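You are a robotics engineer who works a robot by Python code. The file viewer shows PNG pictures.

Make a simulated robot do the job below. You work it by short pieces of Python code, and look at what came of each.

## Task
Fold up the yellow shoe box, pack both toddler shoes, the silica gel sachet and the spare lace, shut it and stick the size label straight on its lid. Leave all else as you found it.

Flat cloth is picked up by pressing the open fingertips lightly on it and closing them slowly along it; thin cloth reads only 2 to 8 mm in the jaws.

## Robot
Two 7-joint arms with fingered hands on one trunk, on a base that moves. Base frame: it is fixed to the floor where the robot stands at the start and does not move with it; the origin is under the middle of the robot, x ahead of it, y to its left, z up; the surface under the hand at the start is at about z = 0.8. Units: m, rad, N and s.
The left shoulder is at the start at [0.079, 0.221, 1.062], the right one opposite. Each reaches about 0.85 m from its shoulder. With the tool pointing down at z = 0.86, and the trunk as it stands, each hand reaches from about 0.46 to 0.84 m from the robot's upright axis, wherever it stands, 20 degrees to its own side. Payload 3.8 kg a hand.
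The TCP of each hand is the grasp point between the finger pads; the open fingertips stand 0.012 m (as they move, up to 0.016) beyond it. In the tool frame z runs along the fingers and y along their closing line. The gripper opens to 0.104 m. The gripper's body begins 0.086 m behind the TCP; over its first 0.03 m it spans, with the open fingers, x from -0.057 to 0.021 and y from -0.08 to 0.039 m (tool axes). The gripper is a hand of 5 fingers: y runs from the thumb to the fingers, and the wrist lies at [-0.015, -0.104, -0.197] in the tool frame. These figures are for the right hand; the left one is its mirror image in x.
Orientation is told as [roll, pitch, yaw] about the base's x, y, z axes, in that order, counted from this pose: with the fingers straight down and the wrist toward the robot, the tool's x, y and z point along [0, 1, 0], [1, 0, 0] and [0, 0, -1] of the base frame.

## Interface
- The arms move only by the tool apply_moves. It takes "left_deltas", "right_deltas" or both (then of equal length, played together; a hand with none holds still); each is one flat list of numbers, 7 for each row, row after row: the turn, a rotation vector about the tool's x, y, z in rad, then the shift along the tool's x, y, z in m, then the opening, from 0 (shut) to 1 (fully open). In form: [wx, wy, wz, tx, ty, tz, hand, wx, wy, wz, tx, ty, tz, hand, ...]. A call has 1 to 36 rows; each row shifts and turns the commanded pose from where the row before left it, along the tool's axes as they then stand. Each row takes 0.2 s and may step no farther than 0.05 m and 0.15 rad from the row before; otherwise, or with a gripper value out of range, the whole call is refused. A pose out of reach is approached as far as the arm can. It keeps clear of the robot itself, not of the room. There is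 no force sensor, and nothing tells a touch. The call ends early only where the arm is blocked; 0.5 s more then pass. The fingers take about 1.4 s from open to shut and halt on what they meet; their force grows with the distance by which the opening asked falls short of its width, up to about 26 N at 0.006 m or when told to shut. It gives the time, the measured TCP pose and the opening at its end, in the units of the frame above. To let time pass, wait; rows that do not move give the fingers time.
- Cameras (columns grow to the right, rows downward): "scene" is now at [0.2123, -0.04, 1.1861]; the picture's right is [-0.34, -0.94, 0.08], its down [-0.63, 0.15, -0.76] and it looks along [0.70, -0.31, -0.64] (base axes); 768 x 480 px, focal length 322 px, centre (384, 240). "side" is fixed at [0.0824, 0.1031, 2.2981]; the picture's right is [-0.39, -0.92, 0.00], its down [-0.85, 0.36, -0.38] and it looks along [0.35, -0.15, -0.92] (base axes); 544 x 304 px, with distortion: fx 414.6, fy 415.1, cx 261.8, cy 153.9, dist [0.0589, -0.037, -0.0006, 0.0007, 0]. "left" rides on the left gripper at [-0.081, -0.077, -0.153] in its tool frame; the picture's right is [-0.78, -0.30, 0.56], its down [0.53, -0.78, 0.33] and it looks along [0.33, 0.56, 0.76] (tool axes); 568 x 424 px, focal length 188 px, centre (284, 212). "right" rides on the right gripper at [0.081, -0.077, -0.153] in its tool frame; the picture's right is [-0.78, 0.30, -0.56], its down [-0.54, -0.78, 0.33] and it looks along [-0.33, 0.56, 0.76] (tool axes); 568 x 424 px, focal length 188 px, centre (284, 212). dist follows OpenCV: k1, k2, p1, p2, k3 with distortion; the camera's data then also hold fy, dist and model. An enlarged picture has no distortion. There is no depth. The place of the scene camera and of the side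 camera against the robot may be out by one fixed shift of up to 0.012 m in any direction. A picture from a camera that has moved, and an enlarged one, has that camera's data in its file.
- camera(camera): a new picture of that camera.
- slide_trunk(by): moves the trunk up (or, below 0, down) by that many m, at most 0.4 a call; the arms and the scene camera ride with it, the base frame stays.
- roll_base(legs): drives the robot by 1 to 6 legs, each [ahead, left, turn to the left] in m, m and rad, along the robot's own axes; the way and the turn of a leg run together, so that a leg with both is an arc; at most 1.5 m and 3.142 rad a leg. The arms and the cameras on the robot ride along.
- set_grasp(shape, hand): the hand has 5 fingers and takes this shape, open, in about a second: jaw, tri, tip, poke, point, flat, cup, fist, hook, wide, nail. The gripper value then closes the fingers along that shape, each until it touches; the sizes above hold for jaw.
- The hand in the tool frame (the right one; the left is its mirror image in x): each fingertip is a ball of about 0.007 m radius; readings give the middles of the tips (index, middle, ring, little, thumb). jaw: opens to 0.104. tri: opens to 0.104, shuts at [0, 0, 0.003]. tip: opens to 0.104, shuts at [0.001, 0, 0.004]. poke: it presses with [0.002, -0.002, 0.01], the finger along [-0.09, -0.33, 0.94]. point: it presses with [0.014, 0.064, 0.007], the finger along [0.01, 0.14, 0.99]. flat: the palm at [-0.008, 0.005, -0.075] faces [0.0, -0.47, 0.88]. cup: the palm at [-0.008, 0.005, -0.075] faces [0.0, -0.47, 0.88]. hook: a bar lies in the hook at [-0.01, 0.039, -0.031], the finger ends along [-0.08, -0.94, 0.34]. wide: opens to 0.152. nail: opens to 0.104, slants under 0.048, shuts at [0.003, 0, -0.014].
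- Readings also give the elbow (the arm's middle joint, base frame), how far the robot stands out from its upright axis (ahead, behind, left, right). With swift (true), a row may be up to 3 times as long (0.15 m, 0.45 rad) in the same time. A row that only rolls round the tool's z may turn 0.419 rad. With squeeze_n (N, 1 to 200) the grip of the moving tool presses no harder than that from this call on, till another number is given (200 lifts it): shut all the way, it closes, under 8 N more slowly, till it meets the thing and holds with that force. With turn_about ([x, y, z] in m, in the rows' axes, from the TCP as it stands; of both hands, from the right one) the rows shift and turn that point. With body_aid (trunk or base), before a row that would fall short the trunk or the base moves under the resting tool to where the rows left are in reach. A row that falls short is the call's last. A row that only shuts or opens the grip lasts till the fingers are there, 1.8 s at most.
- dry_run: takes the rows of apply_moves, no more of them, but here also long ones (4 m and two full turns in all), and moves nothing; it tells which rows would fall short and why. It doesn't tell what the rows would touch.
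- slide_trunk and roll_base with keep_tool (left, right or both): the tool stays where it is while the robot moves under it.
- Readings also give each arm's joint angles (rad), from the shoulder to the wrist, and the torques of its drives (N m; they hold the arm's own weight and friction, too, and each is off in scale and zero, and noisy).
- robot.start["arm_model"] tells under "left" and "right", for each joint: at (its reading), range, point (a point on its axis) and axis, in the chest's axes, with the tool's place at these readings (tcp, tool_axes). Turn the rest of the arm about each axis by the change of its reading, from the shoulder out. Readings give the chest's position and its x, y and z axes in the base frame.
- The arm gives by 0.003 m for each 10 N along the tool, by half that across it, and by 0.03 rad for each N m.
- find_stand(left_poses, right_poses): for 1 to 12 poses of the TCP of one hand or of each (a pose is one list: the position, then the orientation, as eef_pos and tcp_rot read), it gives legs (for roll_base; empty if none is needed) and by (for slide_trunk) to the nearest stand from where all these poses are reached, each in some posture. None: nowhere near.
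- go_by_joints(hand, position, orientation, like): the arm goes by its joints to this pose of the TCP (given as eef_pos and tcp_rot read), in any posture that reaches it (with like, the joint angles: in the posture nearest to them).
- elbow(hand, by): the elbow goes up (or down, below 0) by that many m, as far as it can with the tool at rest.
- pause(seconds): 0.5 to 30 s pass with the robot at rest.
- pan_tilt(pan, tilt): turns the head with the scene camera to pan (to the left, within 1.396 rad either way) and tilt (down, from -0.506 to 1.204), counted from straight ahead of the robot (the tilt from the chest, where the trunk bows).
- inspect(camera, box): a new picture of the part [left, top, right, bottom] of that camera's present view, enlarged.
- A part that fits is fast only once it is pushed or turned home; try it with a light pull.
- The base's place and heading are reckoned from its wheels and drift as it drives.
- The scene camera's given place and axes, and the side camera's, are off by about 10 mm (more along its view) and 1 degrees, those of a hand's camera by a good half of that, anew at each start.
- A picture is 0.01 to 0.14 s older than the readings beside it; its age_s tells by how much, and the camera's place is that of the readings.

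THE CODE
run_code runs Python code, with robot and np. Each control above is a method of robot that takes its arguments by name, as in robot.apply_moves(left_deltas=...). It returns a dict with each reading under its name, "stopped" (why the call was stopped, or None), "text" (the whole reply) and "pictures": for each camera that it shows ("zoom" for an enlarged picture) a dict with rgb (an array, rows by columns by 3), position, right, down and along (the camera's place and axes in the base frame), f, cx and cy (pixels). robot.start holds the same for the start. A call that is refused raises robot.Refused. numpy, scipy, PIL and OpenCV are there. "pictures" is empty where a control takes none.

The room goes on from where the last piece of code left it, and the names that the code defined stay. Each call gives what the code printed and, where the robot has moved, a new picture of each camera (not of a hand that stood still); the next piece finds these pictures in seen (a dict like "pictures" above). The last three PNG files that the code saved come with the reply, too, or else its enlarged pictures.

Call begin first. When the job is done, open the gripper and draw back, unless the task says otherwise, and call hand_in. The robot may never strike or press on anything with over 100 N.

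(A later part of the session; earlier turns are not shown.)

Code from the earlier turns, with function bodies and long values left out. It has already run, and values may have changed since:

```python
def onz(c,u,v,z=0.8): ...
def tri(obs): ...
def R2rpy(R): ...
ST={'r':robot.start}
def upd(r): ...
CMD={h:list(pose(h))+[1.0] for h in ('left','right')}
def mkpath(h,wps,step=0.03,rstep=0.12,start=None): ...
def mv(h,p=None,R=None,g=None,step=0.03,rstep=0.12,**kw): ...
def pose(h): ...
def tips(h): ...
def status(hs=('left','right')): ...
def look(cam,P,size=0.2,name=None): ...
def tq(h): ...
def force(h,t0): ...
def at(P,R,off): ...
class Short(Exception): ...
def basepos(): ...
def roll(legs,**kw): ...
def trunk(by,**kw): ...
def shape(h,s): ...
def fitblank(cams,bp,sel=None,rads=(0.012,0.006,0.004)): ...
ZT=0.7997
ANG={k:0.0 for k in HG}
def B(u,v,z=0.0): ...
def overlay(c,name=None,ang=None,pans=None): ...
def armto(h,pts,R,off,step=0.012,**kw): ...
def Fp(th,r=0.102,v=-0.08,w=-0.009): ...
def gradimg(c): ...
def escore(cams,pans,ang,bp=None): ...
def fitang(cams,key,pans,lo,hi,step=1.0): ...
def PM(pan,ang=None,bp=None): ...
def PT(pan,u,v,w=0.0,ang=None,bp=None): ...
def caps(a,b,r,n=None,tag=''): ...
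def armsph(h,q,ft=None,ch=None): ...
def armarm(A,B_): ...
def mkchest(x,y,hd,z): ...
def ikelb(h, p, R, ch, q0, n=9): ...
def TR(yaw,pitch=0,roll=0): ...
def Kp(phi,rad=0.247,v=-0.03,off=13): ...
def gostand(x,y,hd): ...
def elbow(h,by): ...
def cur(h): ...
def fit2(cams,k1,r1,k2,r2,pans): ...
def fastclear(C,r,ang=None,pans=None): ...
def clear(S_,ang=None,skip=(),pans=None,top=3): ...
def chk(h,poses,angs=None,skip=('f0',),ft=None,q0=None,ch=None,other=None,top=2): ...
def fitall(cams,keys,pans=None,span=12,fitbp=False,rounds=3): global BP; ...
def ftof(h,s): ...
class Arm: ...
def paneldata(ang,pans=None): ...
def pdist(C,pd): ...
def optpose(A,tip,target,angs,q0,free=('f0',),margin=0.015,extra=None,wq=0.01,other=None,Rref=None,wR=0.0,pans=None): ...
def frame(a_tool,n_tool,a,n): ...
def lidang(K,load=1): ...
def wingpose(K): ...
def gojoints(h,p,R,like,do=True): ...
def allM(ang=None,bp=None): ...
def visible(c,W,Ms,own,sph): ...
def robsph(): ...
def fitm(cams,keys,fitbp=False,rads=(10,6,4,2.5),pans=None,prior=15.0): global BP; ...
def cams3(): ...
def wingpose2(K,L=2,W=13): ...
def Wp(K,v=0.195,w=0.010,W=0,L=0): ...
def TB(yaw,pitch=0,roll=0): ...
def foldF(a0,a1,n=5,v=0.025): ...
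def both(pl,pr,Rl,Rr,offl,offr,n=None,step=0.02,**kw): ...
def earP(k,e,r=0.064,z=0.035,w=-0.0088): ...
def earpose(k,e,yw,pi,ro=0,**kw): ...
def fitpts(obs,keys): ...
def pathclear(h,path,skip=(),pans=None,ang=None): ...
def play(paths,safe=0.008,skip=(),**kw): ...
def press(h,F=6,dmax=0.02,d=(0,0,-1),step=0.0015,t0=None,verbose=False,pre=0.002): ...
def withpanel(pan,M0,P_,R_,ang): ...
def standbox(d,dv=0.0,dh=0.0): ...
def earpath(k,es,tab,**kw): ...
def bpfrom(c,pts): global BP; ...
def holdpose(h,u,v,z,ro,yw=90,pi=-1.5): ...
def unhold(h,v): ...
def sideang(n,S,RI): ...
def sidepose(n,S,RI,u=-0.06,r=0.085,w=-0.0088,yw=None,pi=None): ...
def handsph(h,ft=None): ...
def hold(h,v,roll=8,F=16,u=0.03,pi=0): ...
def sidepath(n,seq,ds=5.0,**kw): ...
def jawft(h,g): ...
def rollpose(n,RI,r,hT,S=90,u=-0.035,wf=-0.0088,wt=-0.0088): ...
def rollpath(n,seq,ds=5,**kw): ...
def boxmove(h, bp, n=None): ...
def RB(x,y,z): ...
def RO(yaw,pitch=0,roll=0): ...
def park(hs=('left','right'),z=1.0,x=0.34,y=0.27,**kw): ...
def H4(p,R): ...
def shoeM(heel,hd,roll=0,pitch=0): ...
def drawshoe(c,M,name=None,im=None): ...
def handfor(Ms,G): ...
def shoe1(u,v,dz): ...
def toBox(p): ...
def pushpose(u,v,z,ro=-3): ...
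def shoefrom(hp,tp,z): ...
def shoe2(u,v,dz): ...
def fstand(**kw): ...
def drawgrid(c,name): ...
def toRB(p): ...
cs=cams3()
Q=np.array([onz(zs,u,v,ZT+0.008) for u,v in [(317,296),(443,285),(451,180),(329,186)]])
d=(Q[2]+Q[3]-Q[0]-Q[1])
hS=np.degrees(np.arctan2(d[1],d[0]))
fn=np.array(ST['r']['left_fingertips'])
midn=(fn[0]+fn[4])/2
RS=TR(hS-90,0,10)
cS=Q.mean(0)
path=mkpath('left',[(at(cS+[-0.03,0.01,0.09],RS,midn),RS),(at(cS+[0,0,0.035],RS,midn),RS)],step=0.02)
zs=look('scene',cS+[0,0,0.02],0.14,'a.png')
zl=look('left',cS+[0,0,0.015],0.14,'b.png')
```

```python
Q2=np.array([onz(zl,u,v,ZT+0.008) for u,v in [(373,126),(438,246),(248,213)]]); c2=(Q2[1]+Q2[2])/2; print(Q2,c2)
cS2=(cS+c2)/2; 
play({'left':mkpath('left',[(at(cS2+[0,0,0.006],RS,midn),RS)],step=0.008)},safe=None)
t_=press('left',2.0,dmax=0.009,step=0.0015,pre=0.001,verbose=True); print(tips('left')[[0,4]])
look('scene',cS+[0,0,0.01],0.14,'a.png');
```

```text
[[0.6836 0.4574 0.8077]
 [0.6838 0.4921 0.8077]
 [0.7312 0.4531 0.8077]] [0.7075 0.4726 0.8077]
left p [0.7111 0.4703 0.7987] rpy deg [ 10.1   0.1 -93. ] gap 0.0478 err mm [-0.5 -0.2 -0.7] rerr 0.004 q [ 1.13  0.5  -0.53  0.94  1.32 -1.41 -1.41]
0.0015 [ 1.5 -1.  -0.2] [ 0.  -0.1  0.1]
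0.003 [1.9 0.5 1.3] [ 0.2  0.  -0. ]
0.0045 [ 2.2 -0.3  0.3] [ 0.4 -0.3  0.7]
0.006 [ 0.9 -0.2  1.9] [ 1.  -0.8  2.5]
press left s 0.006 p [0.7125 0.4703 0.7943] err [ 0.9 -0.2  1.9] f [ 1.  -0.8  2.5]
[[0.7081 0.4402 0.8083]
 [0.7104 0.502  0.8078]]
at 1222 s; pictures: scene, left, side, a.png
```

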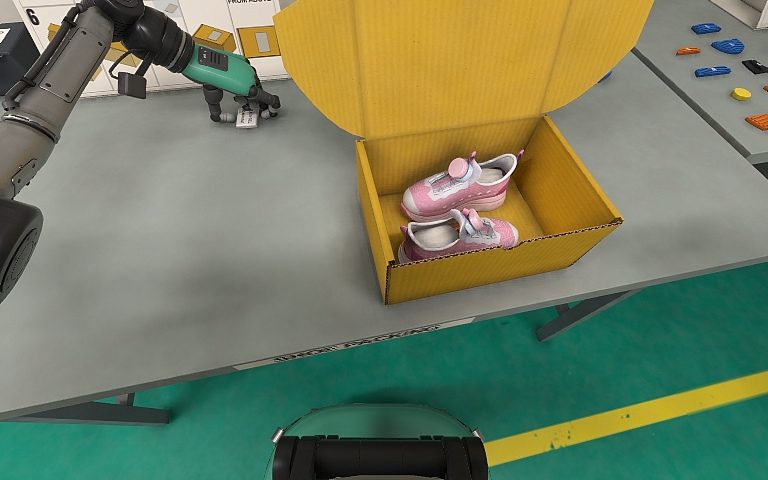

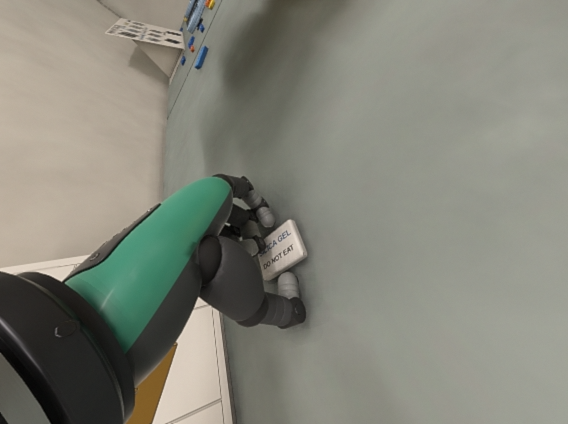

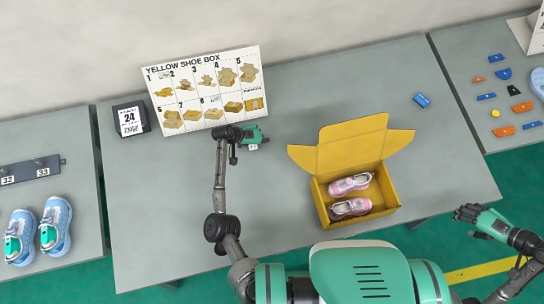

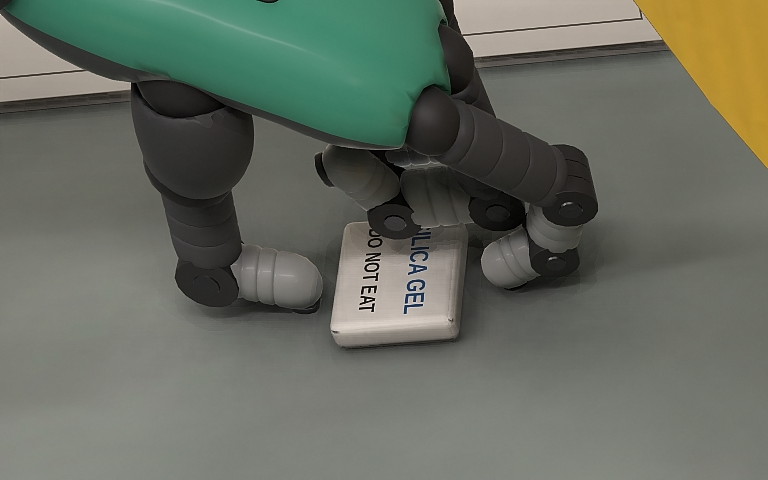

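```python
pc=CMD['left'][0]+[0,0,0.001]
mv('left',pc,safe=None,quiet=True)
mv('left',g=0.0,safe=None,squeeze_n=5); upd(robot.pause(seconds=0.7)); status(['left'])
play({'left':mkpath('left',[(pc+[0,0,0.03],None,0.0,0.006)])},safe=None); upd(robot.pause(seconds=0.4)); print(np.array(ST['r']['left_fingertips']))
look('scene',cS+[0,0,0.025],0.14,'a.png'); look('left',cS+[0,0,0.03],0.14,'b.png');
```

```text
left p [0.7135 0.4715 0.7938] rpy deg [ 10.1   0.  -93. ] gap 0.0323 err mm [1.9 1.  0.4] rerr 0.002 q [ 1.12  0.5  -0.53  0.92  1.32 -1.4  -1.42]
left p [0.7131 0.4714 0.7943] rpy deg [ 10.1   0.  -93. ] gap 0.0304 err mm [1.5 0.9 0.9] rerr 0.002 q [ 1.12  0.5  -0.53  0.92  1.32 -1.4  -1.42]
left p [0.7114 0.4704 0.8227] rpy deg [ 10.1   0.1 -93. ] gap 0.0314 err mm [-0.2 -0.  -0.7] rerr 0.003 q [ 1.15  0.52 -0.52  0.97  1.32 -1.44 -1.37]
Traceback (most recent call last):
  File "code182", line 4, in <module>
    play({'left':mkpath('left',[(pc+[0,0,0.03],None,0.0,0.006)])},safe=None); upd(robot.pause(seconds=0.4)); print(np.array(ST['r']['left_fingertips']))
                                                                                  ~~~~~~~~~~~^^^^^^^^^^^^^
Refused: 0.4 is not a number from 0.5 to 30
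at 1226 s; pictures: scene, left, side
```

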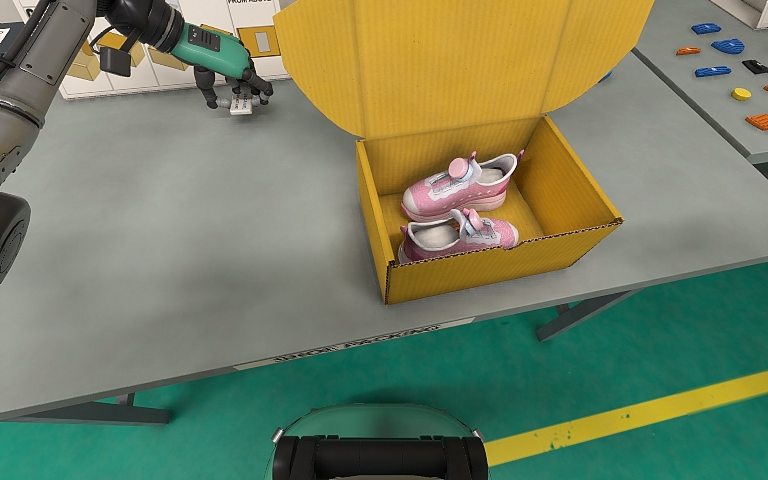

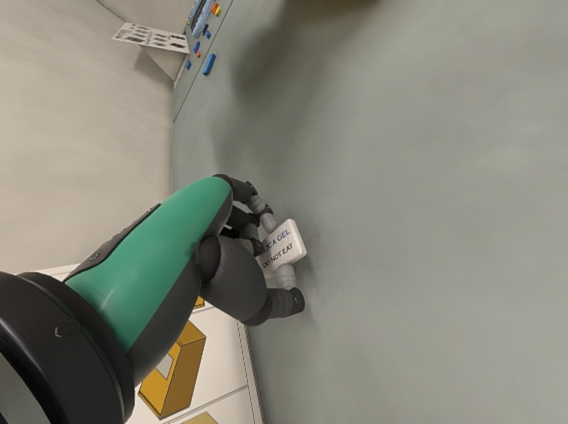

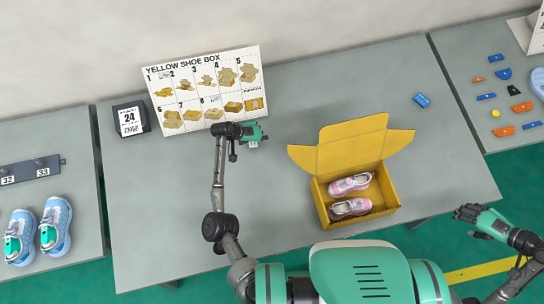

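```python
fn=np.array(ST['r']['left_fingertips']); print(fn)
zl=look('left',cS+[0,0,0.03],0.14,'b.png')
play({'left':mkpath('left',[(pc+[-0.02,0.01,0.10],RS),(np.array([0.53,0.50,0.95]),TR(-70,0,10))],step=0.02,rstep=0.06)})
gostand(-0.13,0.38,0)
trunk(0.075); status()
```

```text
[[-0.0017  0.0212 -0.0141]
 [ 0.0092 -0.0038 -0.0545]
 [ 0.0244 -0.0058 -0.0619]
 [ 0.0373 -0.0055 -0.0666]
 [-0.0024 -0.0236 -0.0143]]
left p [0.5291 0.4982 0.9491] rpy deg [ 10.2   0.1 -70.3] gap 0.029 err mm [-0.9 -1.8 -0.9] rerr 0.006 q [ 0.65  1.02 -0.16  2.15  1.38 -1.46 -0.38]
base [-0.1326  0.382   0.0031] None
chest [-0.1312  0.3822  1.1941] None {}
left p [0.3395 0.6173 1.0235] rpy deg [  9.8   0.3 -57.7] gap 0.0292 err mm [0. 0. 0.] rerr 0.0 q [ 0.67  1.02 -0.3   2.05  1.37 -1.42 -0.4 ]
right p [ 0.1402 -0.0155  1.0946] rpy deg [  0.2 -19.9  45.4] gap 0.0521 err mm [0. 0. 0.] rerr 0.0 q [-0.05  0.63  1.18  2.2   1.85 -1.95 -0.55]
at 1233 s; pictures: scene, right, left, side, b.png
```

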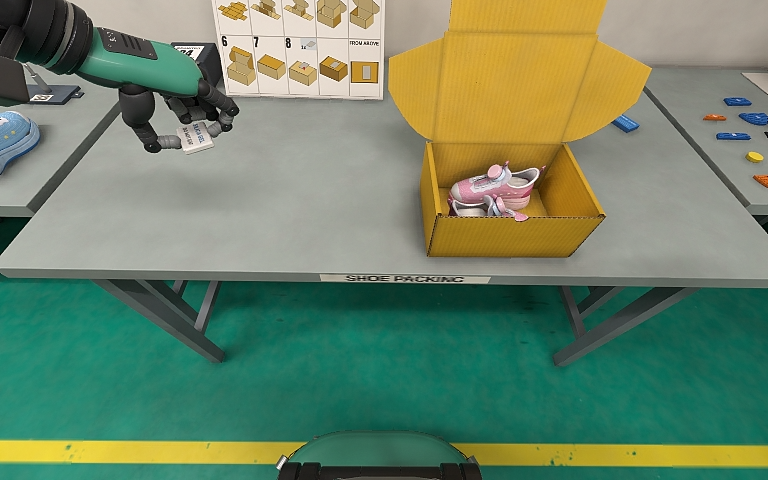

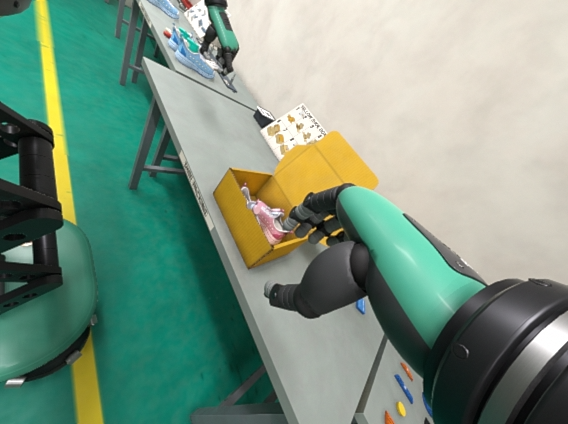

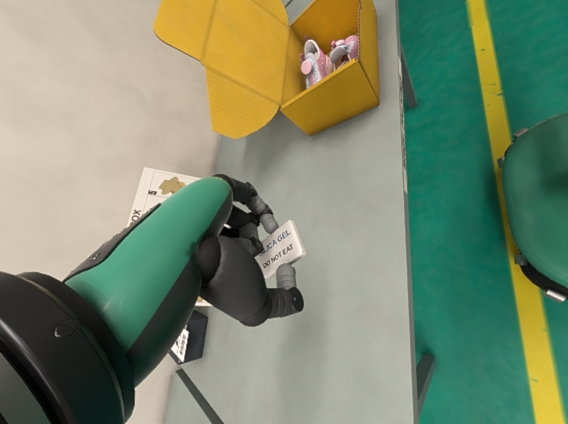

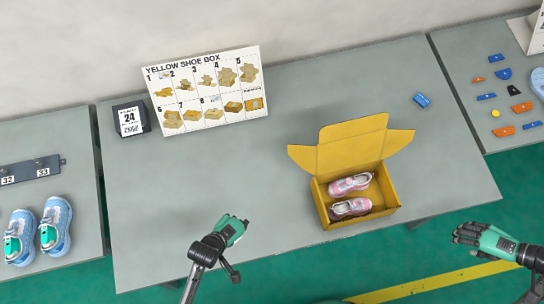

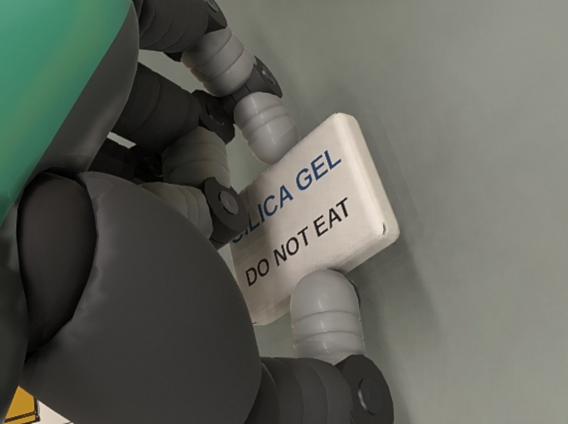

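```python
play({'left':mkpath('left',[(RB(0.49,0.14,0.99),RO(0,0,10))],step=0.02,rstep=0.08)})
gostand(-0.115,0.10,0)
cs=cams3(); fitm(cs,['F','K','L'],True,rads=(16,10,6,4,2.5)); status(['left'])
midS=np.array([-0.002,-0.001,-0.0115])
def sachpose(u,v,z,pi=0,ro=10): R=TB(0,pi,ro); return at(B(u,v,z),R,midS),R
path=mkpath('left',[sachpose(-0.026,0.060,0.17),sachpose(-0.026,0.060,0.115)],step=0.015)
print(pathclear('left',path,())); play({'left':path},safe=0.002)
zs=look('scene',B(-0.026,0.06,0.09),0.2,'a.png'); zl=look('left',B(-0.026,0.06,0.08),0.2,'b.png')
```

```text
left p [0.3571 0.5216 0.9912] rpy deg [ 9.9 -0.1  0.1] gap 0.0292 err mm [-0.2 -1.1  1.2] rerr 0.003 q [ 0.89  0.59 -0.74  2.11  0.44 -1.87  0.77]
base [-0.1113  0.1084  0.0021] None
{'F': '89.1±0.1', 'K': '89.6±0.1', 'L': '-16.8±0.2'} BP [0.4063 0.1772 0.0079] n 2016 med 0.46
left p [0.3756 0.2474 0.9917] rpy deg [ 9.9 -0.1 -0.1] gap 0.0292 err mm [0. 0. 0.] rerr 0.0 q [ 0.89  0.59 -0.74  2.11  0.44 -1.87  0.77]
((np.float64(0.018748734127011966), np.str_('th'), 6), [76, 67, 58, 47, 37, 28, 18])
left p [0.3805 0.238  0.9036] rpy deg [ 9.9 -0.1  0.3] gap 0.0292 err mm [-0.3 -3.  -0.1] rerr 0.003 q [ 0.75  0.6  -0.84  2.03  0.3  -1.68  0.82]
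at 1240 s; pictures: scene, right, left, side, a.png, b.png
```

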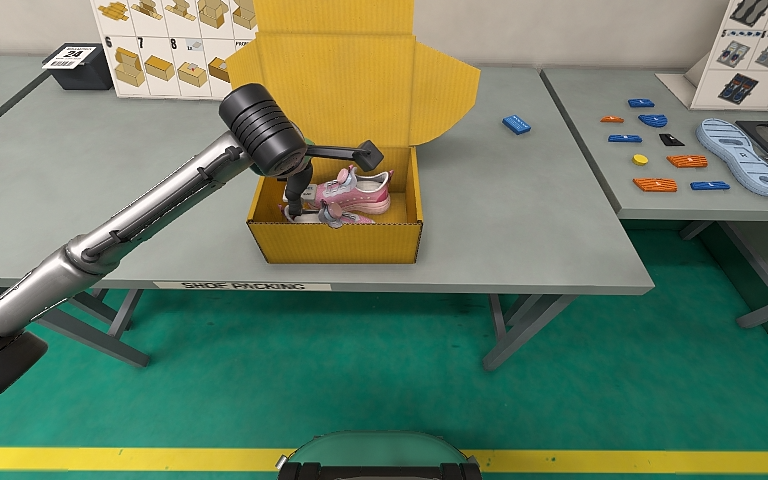

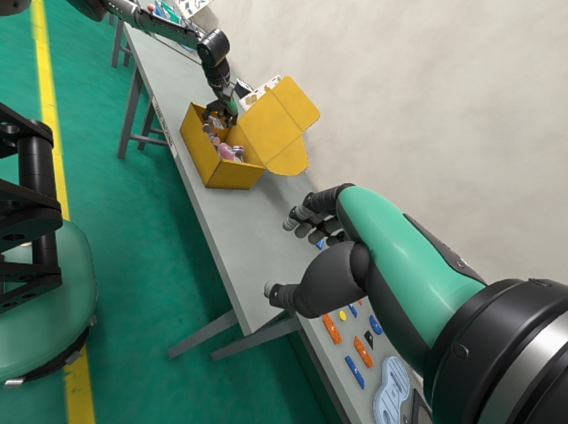

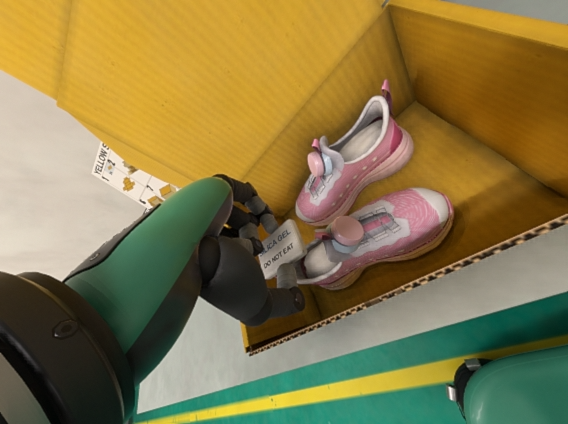

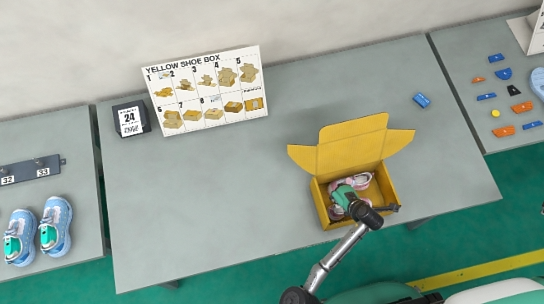

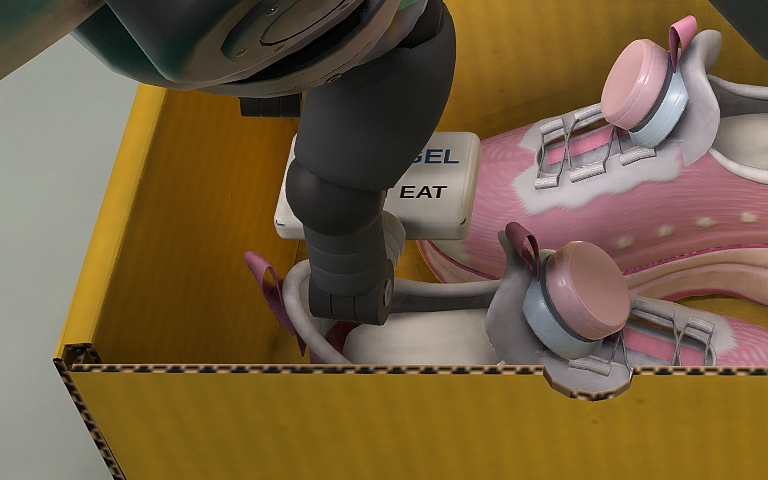

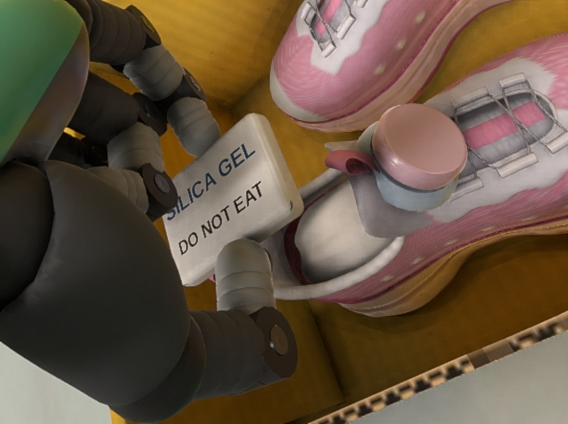

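```python
print(toBox(tri([(zs,468,226),(zl,291,205)])[0]),toBox(tri([(zs,513,223),(zl,328,160)])[0]))
path=mkpath('left',[sachpose(-0.028,0.060,0.10,ro=22),sachpose(-0.028,0.060,0.085,ro=22)],step=0.008,rstep=0.04)
print(pathclear('left',path,())); play({'left':path},safe=0.002)
t_=press('left',1.5,dmax=0.026,step=0.003,pre=0.001,verbose=True)
zs=look('scene',B(-0.026,0.06,0.08),0.2,'a.png'); zl=look('left',B(-0.026,0.06,0.07),0.2,'b.png')
```

```text
[-0.0415  0.0332  0.116 ] [-0.0312  0.0236  0.1052]
((np.float64(-0.011300685572005437), np.str_('th0'), 7), [16, 14, 11, 8, 5, 2, -4, -11])
Traceback (most recent call last):
  File "code185", line 3, in <module>
    print(pathclear('left',path,())); play({'left':path},safe=0.002)
                                      ~~~~^^^^^^^^^^^^^^^^^^^^^^^^^^
  File "code79", line 15, in play
    if w[0]<safe: raise Short('clearance %s %s row %d: %s'%(h,w[1],w[2],out))
                  ^^^^^^^^^^^^^^^^^^^^^^^^^^^^^^^^^^^^^^^^^^^^^^^^^^^^^^^^^^^
Short: clearance left th0 row 7: [16, 14, 11, 8, 5, 2, -4, -11]
at 1240 s; pictures: none, as the robot has not moved
```

```python
pin=tri([(zs,389,298),(zl,279,340)]); print(toBox(pin[0]),pin[1]); p_,R_=pose('left'); print(R_.T@(pin[0]-p_))
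wall=tri([(zs,546,369),(zl,478,362)]); print(toBox(wall[0]),wall[1])
look('right',B(-0.04,0.06,0.13),0.2,'c.png');
```

```text
[-0.0708  0.0483  0.1209] [0.0007623051803690843, 0.0007623051803690646]
[-0.0098 -0.0455 -0.0184]
[-0.0905  0.0075  0.1167] [0.0002027041589611684, 0.0002027041589611676]
at 1240 s; pictures: c.png
```

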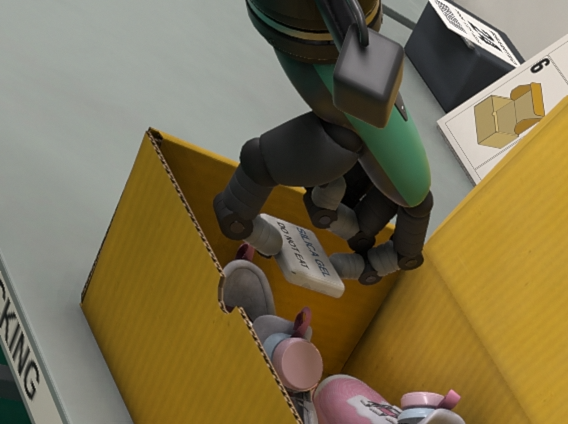

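```python
path=mkpath('left',[sachpose(-0.026,0.060,0.10,ro=22),sachpose(-0.026,0.060,0.085,ro=22)],step=0.008,rstep=0.04)
play({'left':path},safe=0.002,skip=('th0','th'))
t_=press('left',1.5,dmax=0.026,step=0.003,pre=0.001,verbose=True)
p_,R_=pose('left'); print(toBox(p_+R_@midS))
zs=look('scene',B(-0.026,0.06,0.08),0.2,'a.png'); zl=look('left',B(-0.026,0.06,0.07),0.2,'b.png')
```

```text
left p [0.3808 0.2411 0.8751] rpy deg [21.9 -0.1  0.5] gap 0.0292 err mm [ 0.1 -2.1  0.3] rerr 0.001 q [ 0.79  0.54 -0.99  1.94  0.14 -1.75  0.79]
0.003 [-1.  -1.8  1. ] [0.  0.  0.1]
0.006 [-0.2 -1.4  0.7] [ 0.1 -0.1 -0. ]
0.009 [ 0.8 -2.6  0. ] [ 0.3 -0.2 -0.3]
0.012 [ 0.7 -2.3  3. ] [0.  0.2 2.2]
press left s 0.012 p [0.3815 0.2409 0.8648] err [ 0.7 -2.3  3. ] f [0.  0.2 2.2]
[-0.0253  0.0577  0.0756]
at 1245 s; pictures: scene, left, side, a.png, b.png
```

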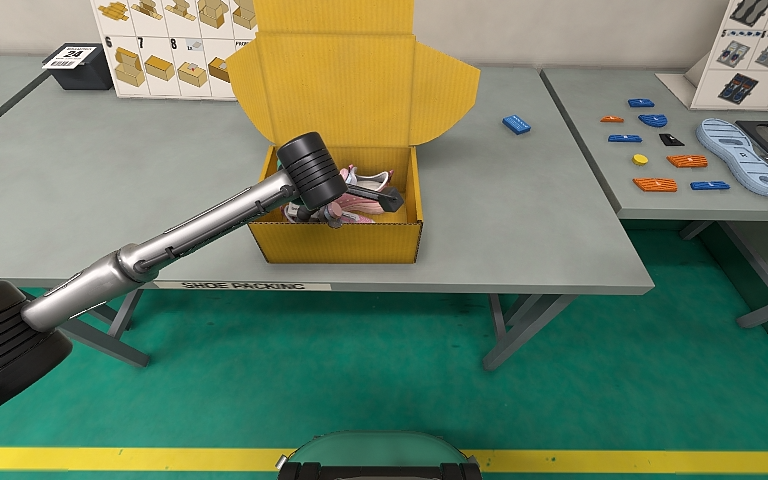

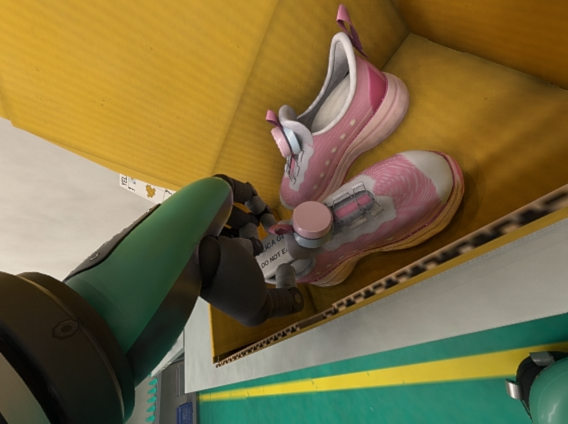

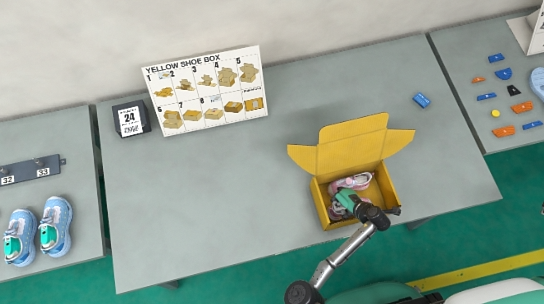

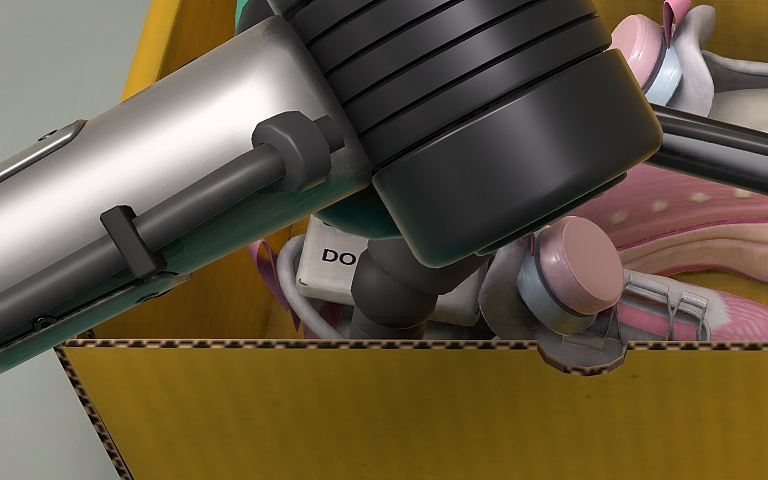

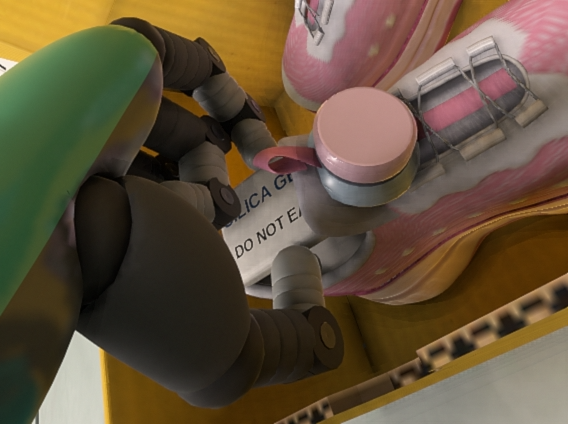

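```python
p_=CMD['left'][0]+[-0.001,-0.001,0.002]
mv('left',p_,safe=None,quiet=True)
mv('left',g=0.42,safe=None,quiet=True,squeeze_n=200); upd(robot.pause(seconds=0.8))
zl=look('left',B(-0.026,0.06,0.07),0.2,'c.png')
play({'left':mkpath('left',[(p_+[0,0,0.025],None,None,0.006),(p_+[0,0,0.12],None,None,0.02)])},safe=None)
zs=look('scene',B(-0.026,0.06,0.08),0.2,'a.png'); zl=look('left',B(-0.026,0.06,0.07),0.2,'b.png')
```

```text
left p [0.3792 0.2398 0.9857] rpy deg [21.8 -0.1  0.5] gap 0.0439 err mm [-0.6 -2.4  1.9] rerr 0.003 q [ 0.96  0.49 -0.87  2.03  0.27 -1.99  0.69]
at 1250 s; pictures: scene, left, side, c.png, a.png, b.png
```

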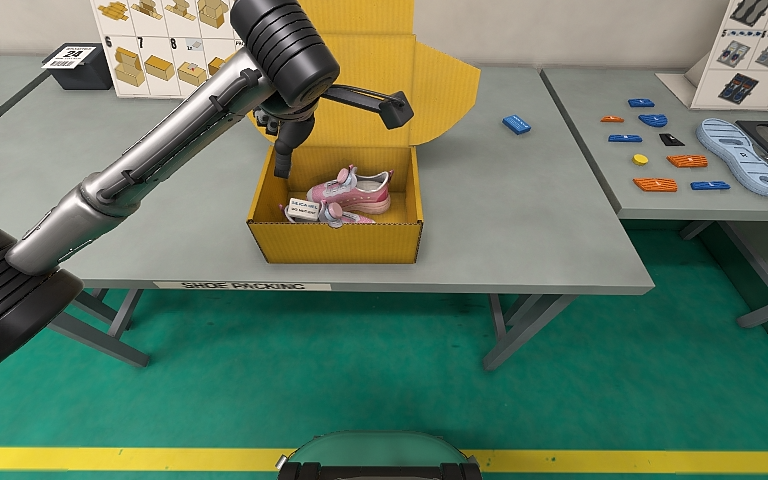

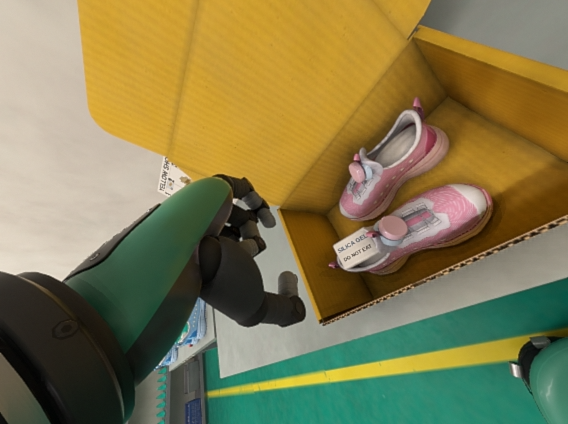

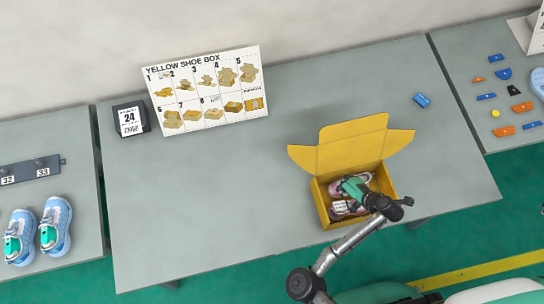

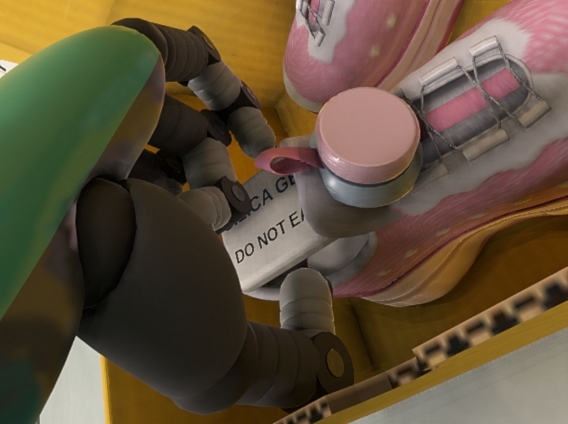

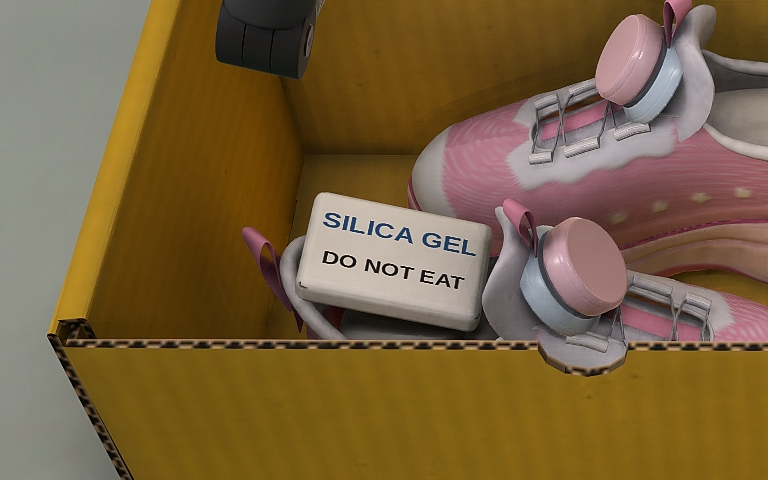

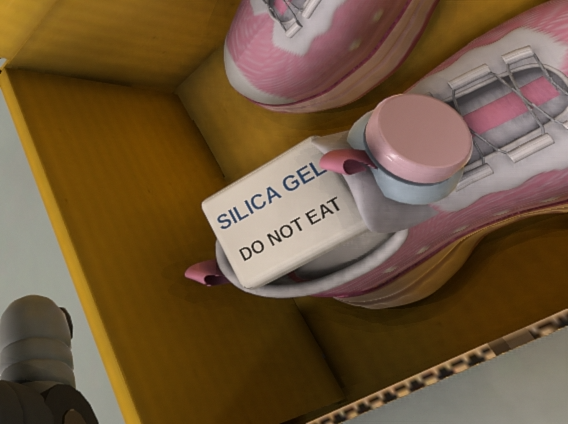

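```python
park(['left'],z=1.08,x=0.36,y=0.27)
zs=look('scene',[0.73,-0.22,0.805],0.12,'a.png'); zr=look('right',[0.73,-0.22,0.805],0.16,'b.png')
```

```text
left p [0.2489 0.3774 1.0815] rpy deg [  0.2 -20.1 -45.2] gap 0.0439 err mm [ 0.8 -1.8  1.5] rerr 0.006 q [-0.1   0.81  0.74  2.4   1.64 -1.44 -0.32]
at 1253 s; pictures: scene, left, side, a.png, b.png
```

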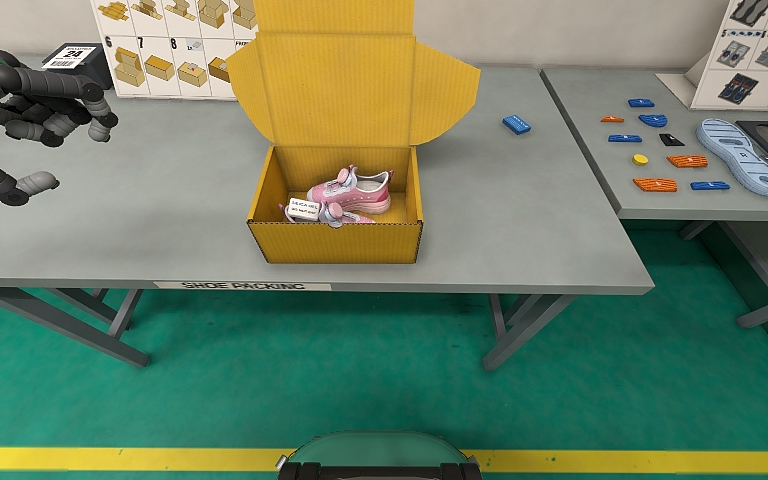

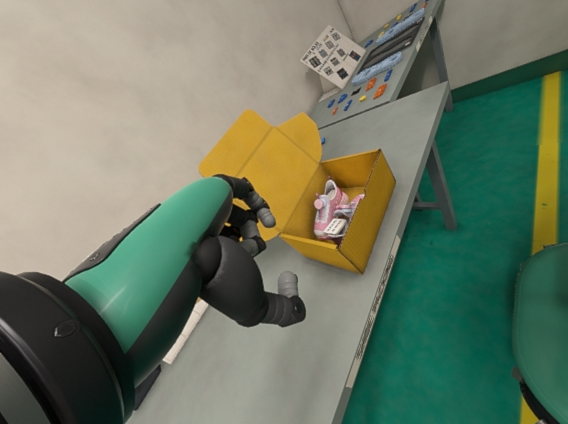

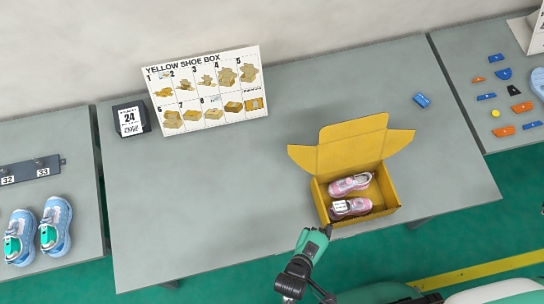

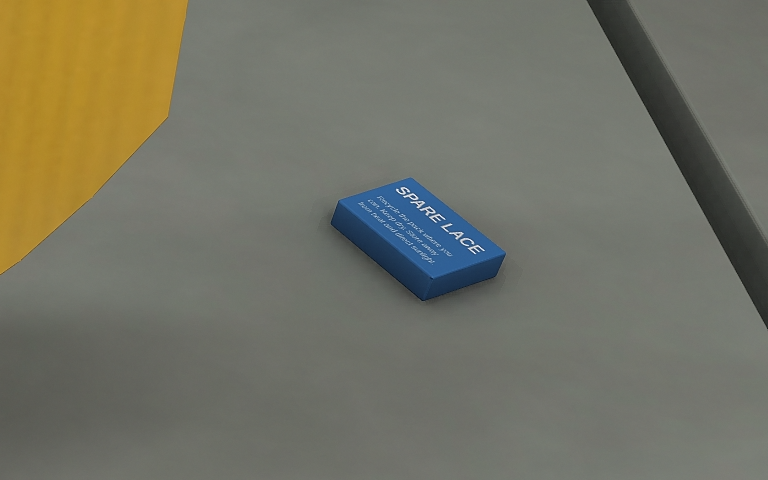

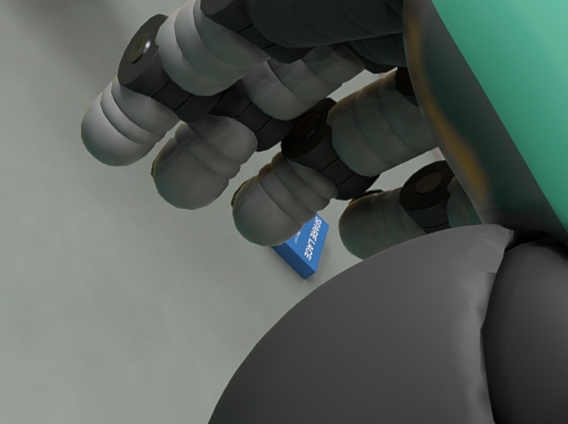

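```python
b0=onz(zs,424,301,ZT)
for th in (0.010,0.012,0.014,0.016): print(th,onz(zs,432,278,ZT+th)-b0)
Q=np.array([onz(zs,u,v,ZT+0.014) for u,v in [(432,278),(506,254),(411,177),(339,200)]]); print(Q,Q.mean(0),np.linalg.norm(Q[0]-Q[1]),np.linalg.norm(Q[1]-Q[2]))
d=(Q[2]+Q[3]-Q[0]-Q[1]); hL=np.degrees(np.arctan2(d[1],d[0])); print(hL); cL=Q.mean(0)
shape('left','tip'); mv('left',g=0.72,quiet=True); upd(robot.pause(seconds=0.8)); ftip=np.array(ST['r']['left_fingertips']); print(ftip)
for x,y,hd,z in [(0.0,-0.30,0,1.12),(0.0,-0.40,0,1.12),(0.03,-0.40,0,1.15),(0.0,-0.45,10,1.12),(0.03,-0.45,10,1.12)]:
    print(x,y,hd,z,end=' '); chk('left',[(cL,TR(hL,0))],ch=mkchest(x,y,hd,z),q0=[0.8,0.4,-0.7,1.4,0.3,-1.3,0.6],skip=('f0','f1','f2','f3','th'))
```

```text
0.01 [ 0.0014 -0.      0.01  ]
0.012 [-0.0015  0.0014  0.012 ]
0.014 [-0.0043  0.0028  0.014 ]
0.016 [-0.0072  0.0043  0.016 ]
[[ 0.6921 -0.2266  0.8137]
 [ 0.7092 -0.2614  0.8137]
 [ 0.7626 -0.2351  0.8137]
 [ 0.7449 -0.2004  0.8137]] [ 0.7272 -0.2308  0.8137] 0.038734334434050374 0.059590123907424984
26.31225359036767
[[ 0.0005  0.044   0.0042]
 [ 0.0083 -0.0035 -0.047 ]
 [ 0.0247 -0.0076 -0.0563]
 [ 0.0367 -0.0082 -0.0614]
 [ 0.0004 -0.0447  0.0023]]
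0.0 -0.3 0 1.12 0 e0 [ 1.27 -0.07 -0.69  0.72  0.04 -1.32  1.  ] [('th0/table', 45), ('palm/table', 88)] 
0.0 -0.4 0 1.12 0 e0 [ 1.17  0.15 -0.63  0.96  0.12 -1.34  0.87] [('th0/table', 45), ('palm/table', 88)] 
0.03 -0.4 0 1.15 0 e0 [ 1.04  0.19 -0.64  1.06  0.1  -1.34  0.91] [('th0/table', 45), ('palm/table', 88)] 
0.0 -0.45 10 1.12 0 e0 [ 1.35 -0.06 -0.68  0.56  0.16 -1.13  0.77] [('th0/table', 45), ('palm/table', 88)] 
0.03 -0.45 10 1.12 0 e0 [ 1.2   0.06 -0.68  0.92  0.15 -1.29  0.8 ] [('th0/table', 45), ('palm/table', 88)]
at 1257 s; pictures: scene, left, side
```

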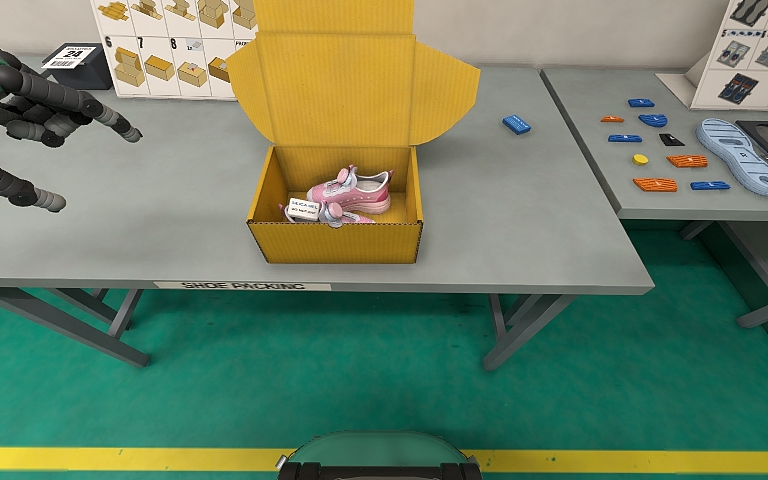

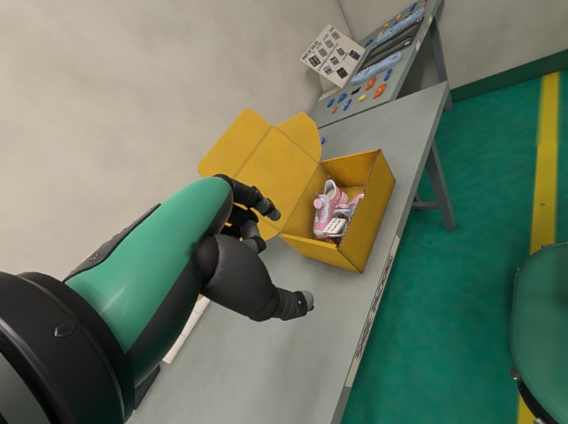

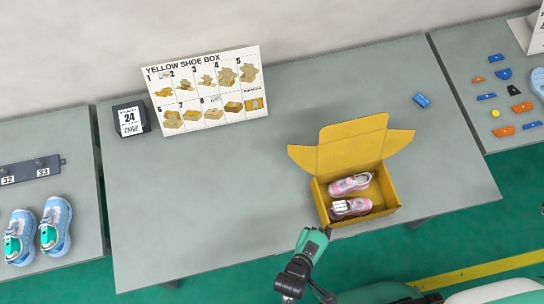

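```python
gostand(-0.11,-0.40,0)
play({'left':mkpath('left',[(RB(0.50,0.20,1.03),RO(10,0,-5))],step=0.025,rstep=0.1)})
trunk(-0.06)
gostand(0.01,-0.40,0); status(['left']); print(clear(cur('left')))
cs=cams3(); fitm(cs,['F','K','L','Wr'],True,rads=(16,10,6,4,2.5))
zs=look('scene',cL,0.12,'a.png'); zl=look('left',cL,0.16,'b.png')
```

```text
base [-0.1124 -0.4132 -0.0039] None
left p [ 0.3867 -0.216   1.0317] rpy deg [-4.6  0.1  9.9] gap 0.0764 err mm [-1.7 -0.9  1.7] rerr 0.007 q [ 0.9   0.83 -0.58  2.13  0.74 -1.73  0.98]
chest [-0.0943 -0.4092  1.1311] None {}
base [ 0.0097 -0.3974 -0.0059] None
left p [ 0.5085 -0.202   0.9713] rpy deg [-4.7 -0.2 10. ] gap 0.0764 err mm [0. 0. 0.] rerr 0.0 q [ 0.83  0.71 -0.4   2.2   0.64 -1.85  0.88]
[('elbow/Sr', 32), ('elbow/F', 34), ('elbow/Fr', 35)]
{'F': '94.5±0.6', 'K': '88.8±0.3', 'L': '-13.9±0.8', 'Wr': '1.3±0.6'} BP [0.4061 0.1751 0.0144] n 667 med 0.07
at 1267 s; pictures: scene, right, left, side, a.png, b.png
```

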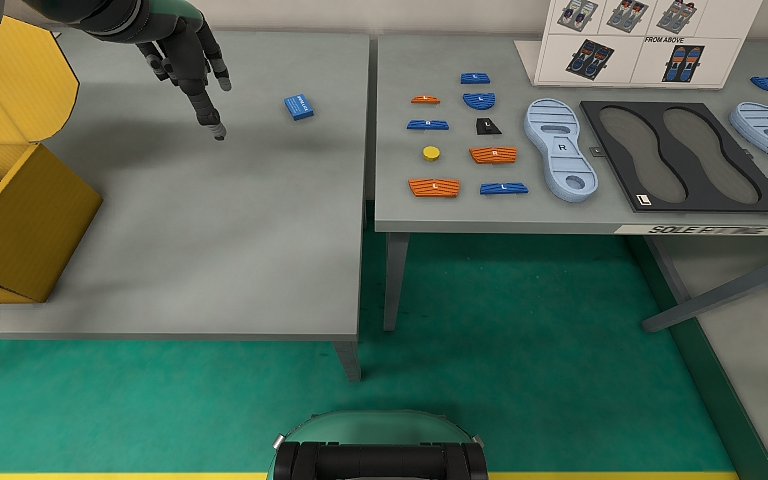

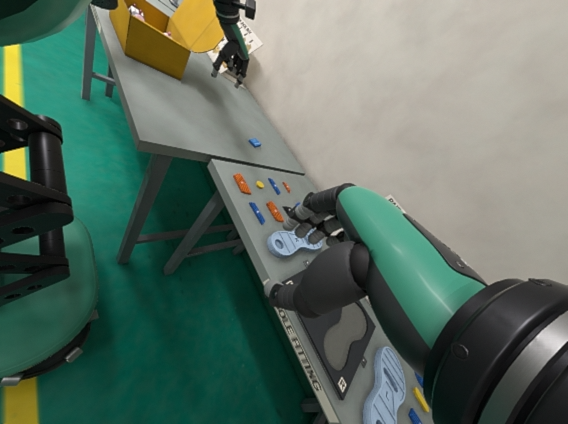

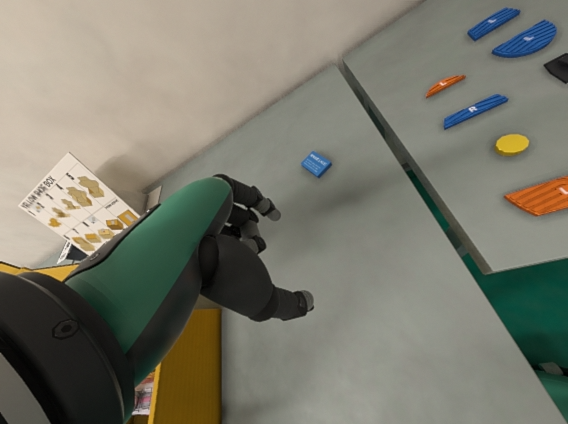

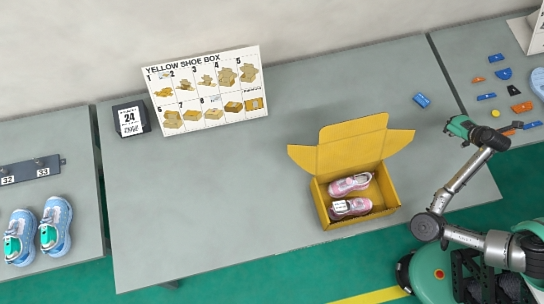

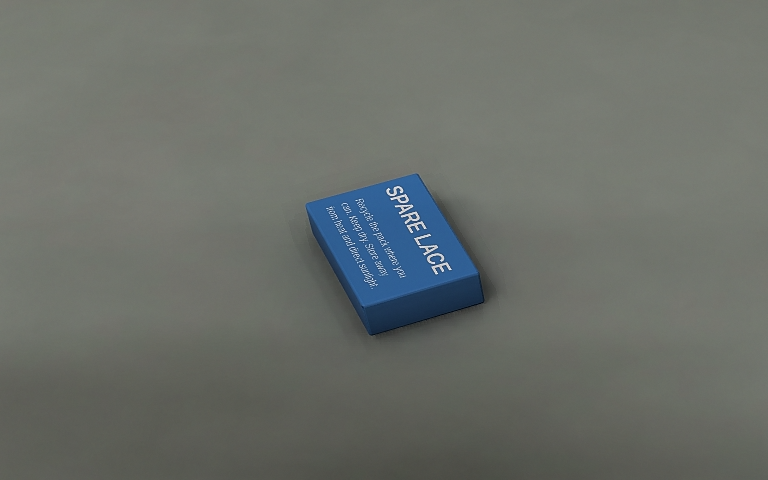

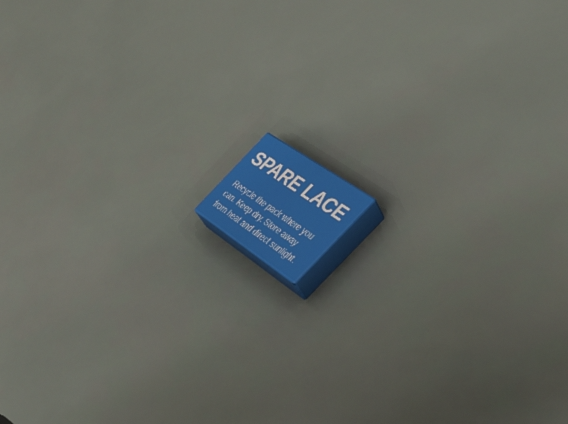

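```python
ANG['F']=89.0; ANG['L']=-16.5
T_=[tri([(zs,)+a,(zl,)+b]) for a,b in zip([(361,307),(479,273),(417,173),(305,203)],[(297,284),(376,201),(268,132),(195,209)])]
Q=np.array([t[0] for t in T_]); print(Q,[round(t[1][0],4) for t in T_])
Q1=np.array([onz(zs,u,v,ZT+0.012) for u,v in [(361,307),(479,273),(417,173),(305,203)]]); Q2=np.array([onz(zl,u,v,ZT+0.012) for u,v in [(297,284),(376,201),(268,132),(195,209)]]); print(Q1.mean(0),Q2.mean(0))
Q=(Q1+Q2)/2; cL=Q.mean(0); d=(Q[2]+Q[3]-Q[0]-Q[1]); hL=np.degrees(np.arctan2(d[1],d[0])); print(hL)
RL=TR(hL,0,-5); midT=(ftip[0]+ftip[4])/2
path=mkpath('left',[(at(cL+[-0.02,0,0.08],RL,midT),RL),(at(cL+[0,0,0.025],RL,midT),RL)],step=0.02)
print(pathclear('left',path,())); play({'left':path})
zs=look('scene',cL,0.14,'a.png'); zl=look('left',cL,0.16,'b.png')
```

```text
[[ 0.6985 -0.2259  0.8112]
 [ 0.7181 -0.2606  0.8098]
 [ 0.7724 -0.2333  0.8092]
 [ 0.7538 -0.1984  0.8098]] [0.0003, 0.0004, 0.0001, 0.0001]
[ 0.7333 -0.2302  0.8117] [ 0.7341 -0.2298  0.8117]
26.841856784919955
((np.float64(0.025124498962131828), np.str_('elbow'), 2), [27, 25, 25, 26, 28, 33, 39, 47, 57, 68, 81, 86, 68, 49, 31])
left p [ 0.7344 -0.2298  0.8387] rpy deg [-4.9 -0.1 26.8] gap 0.0764 err mm [ 0.3  0.2 -1.3] rerr 0.003 q [ 1.16  0.23 -0.68  1.02  0.23 -1.31  0.94]
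at 1271 s; pictures: scene, left, side, a.png, b.png
```

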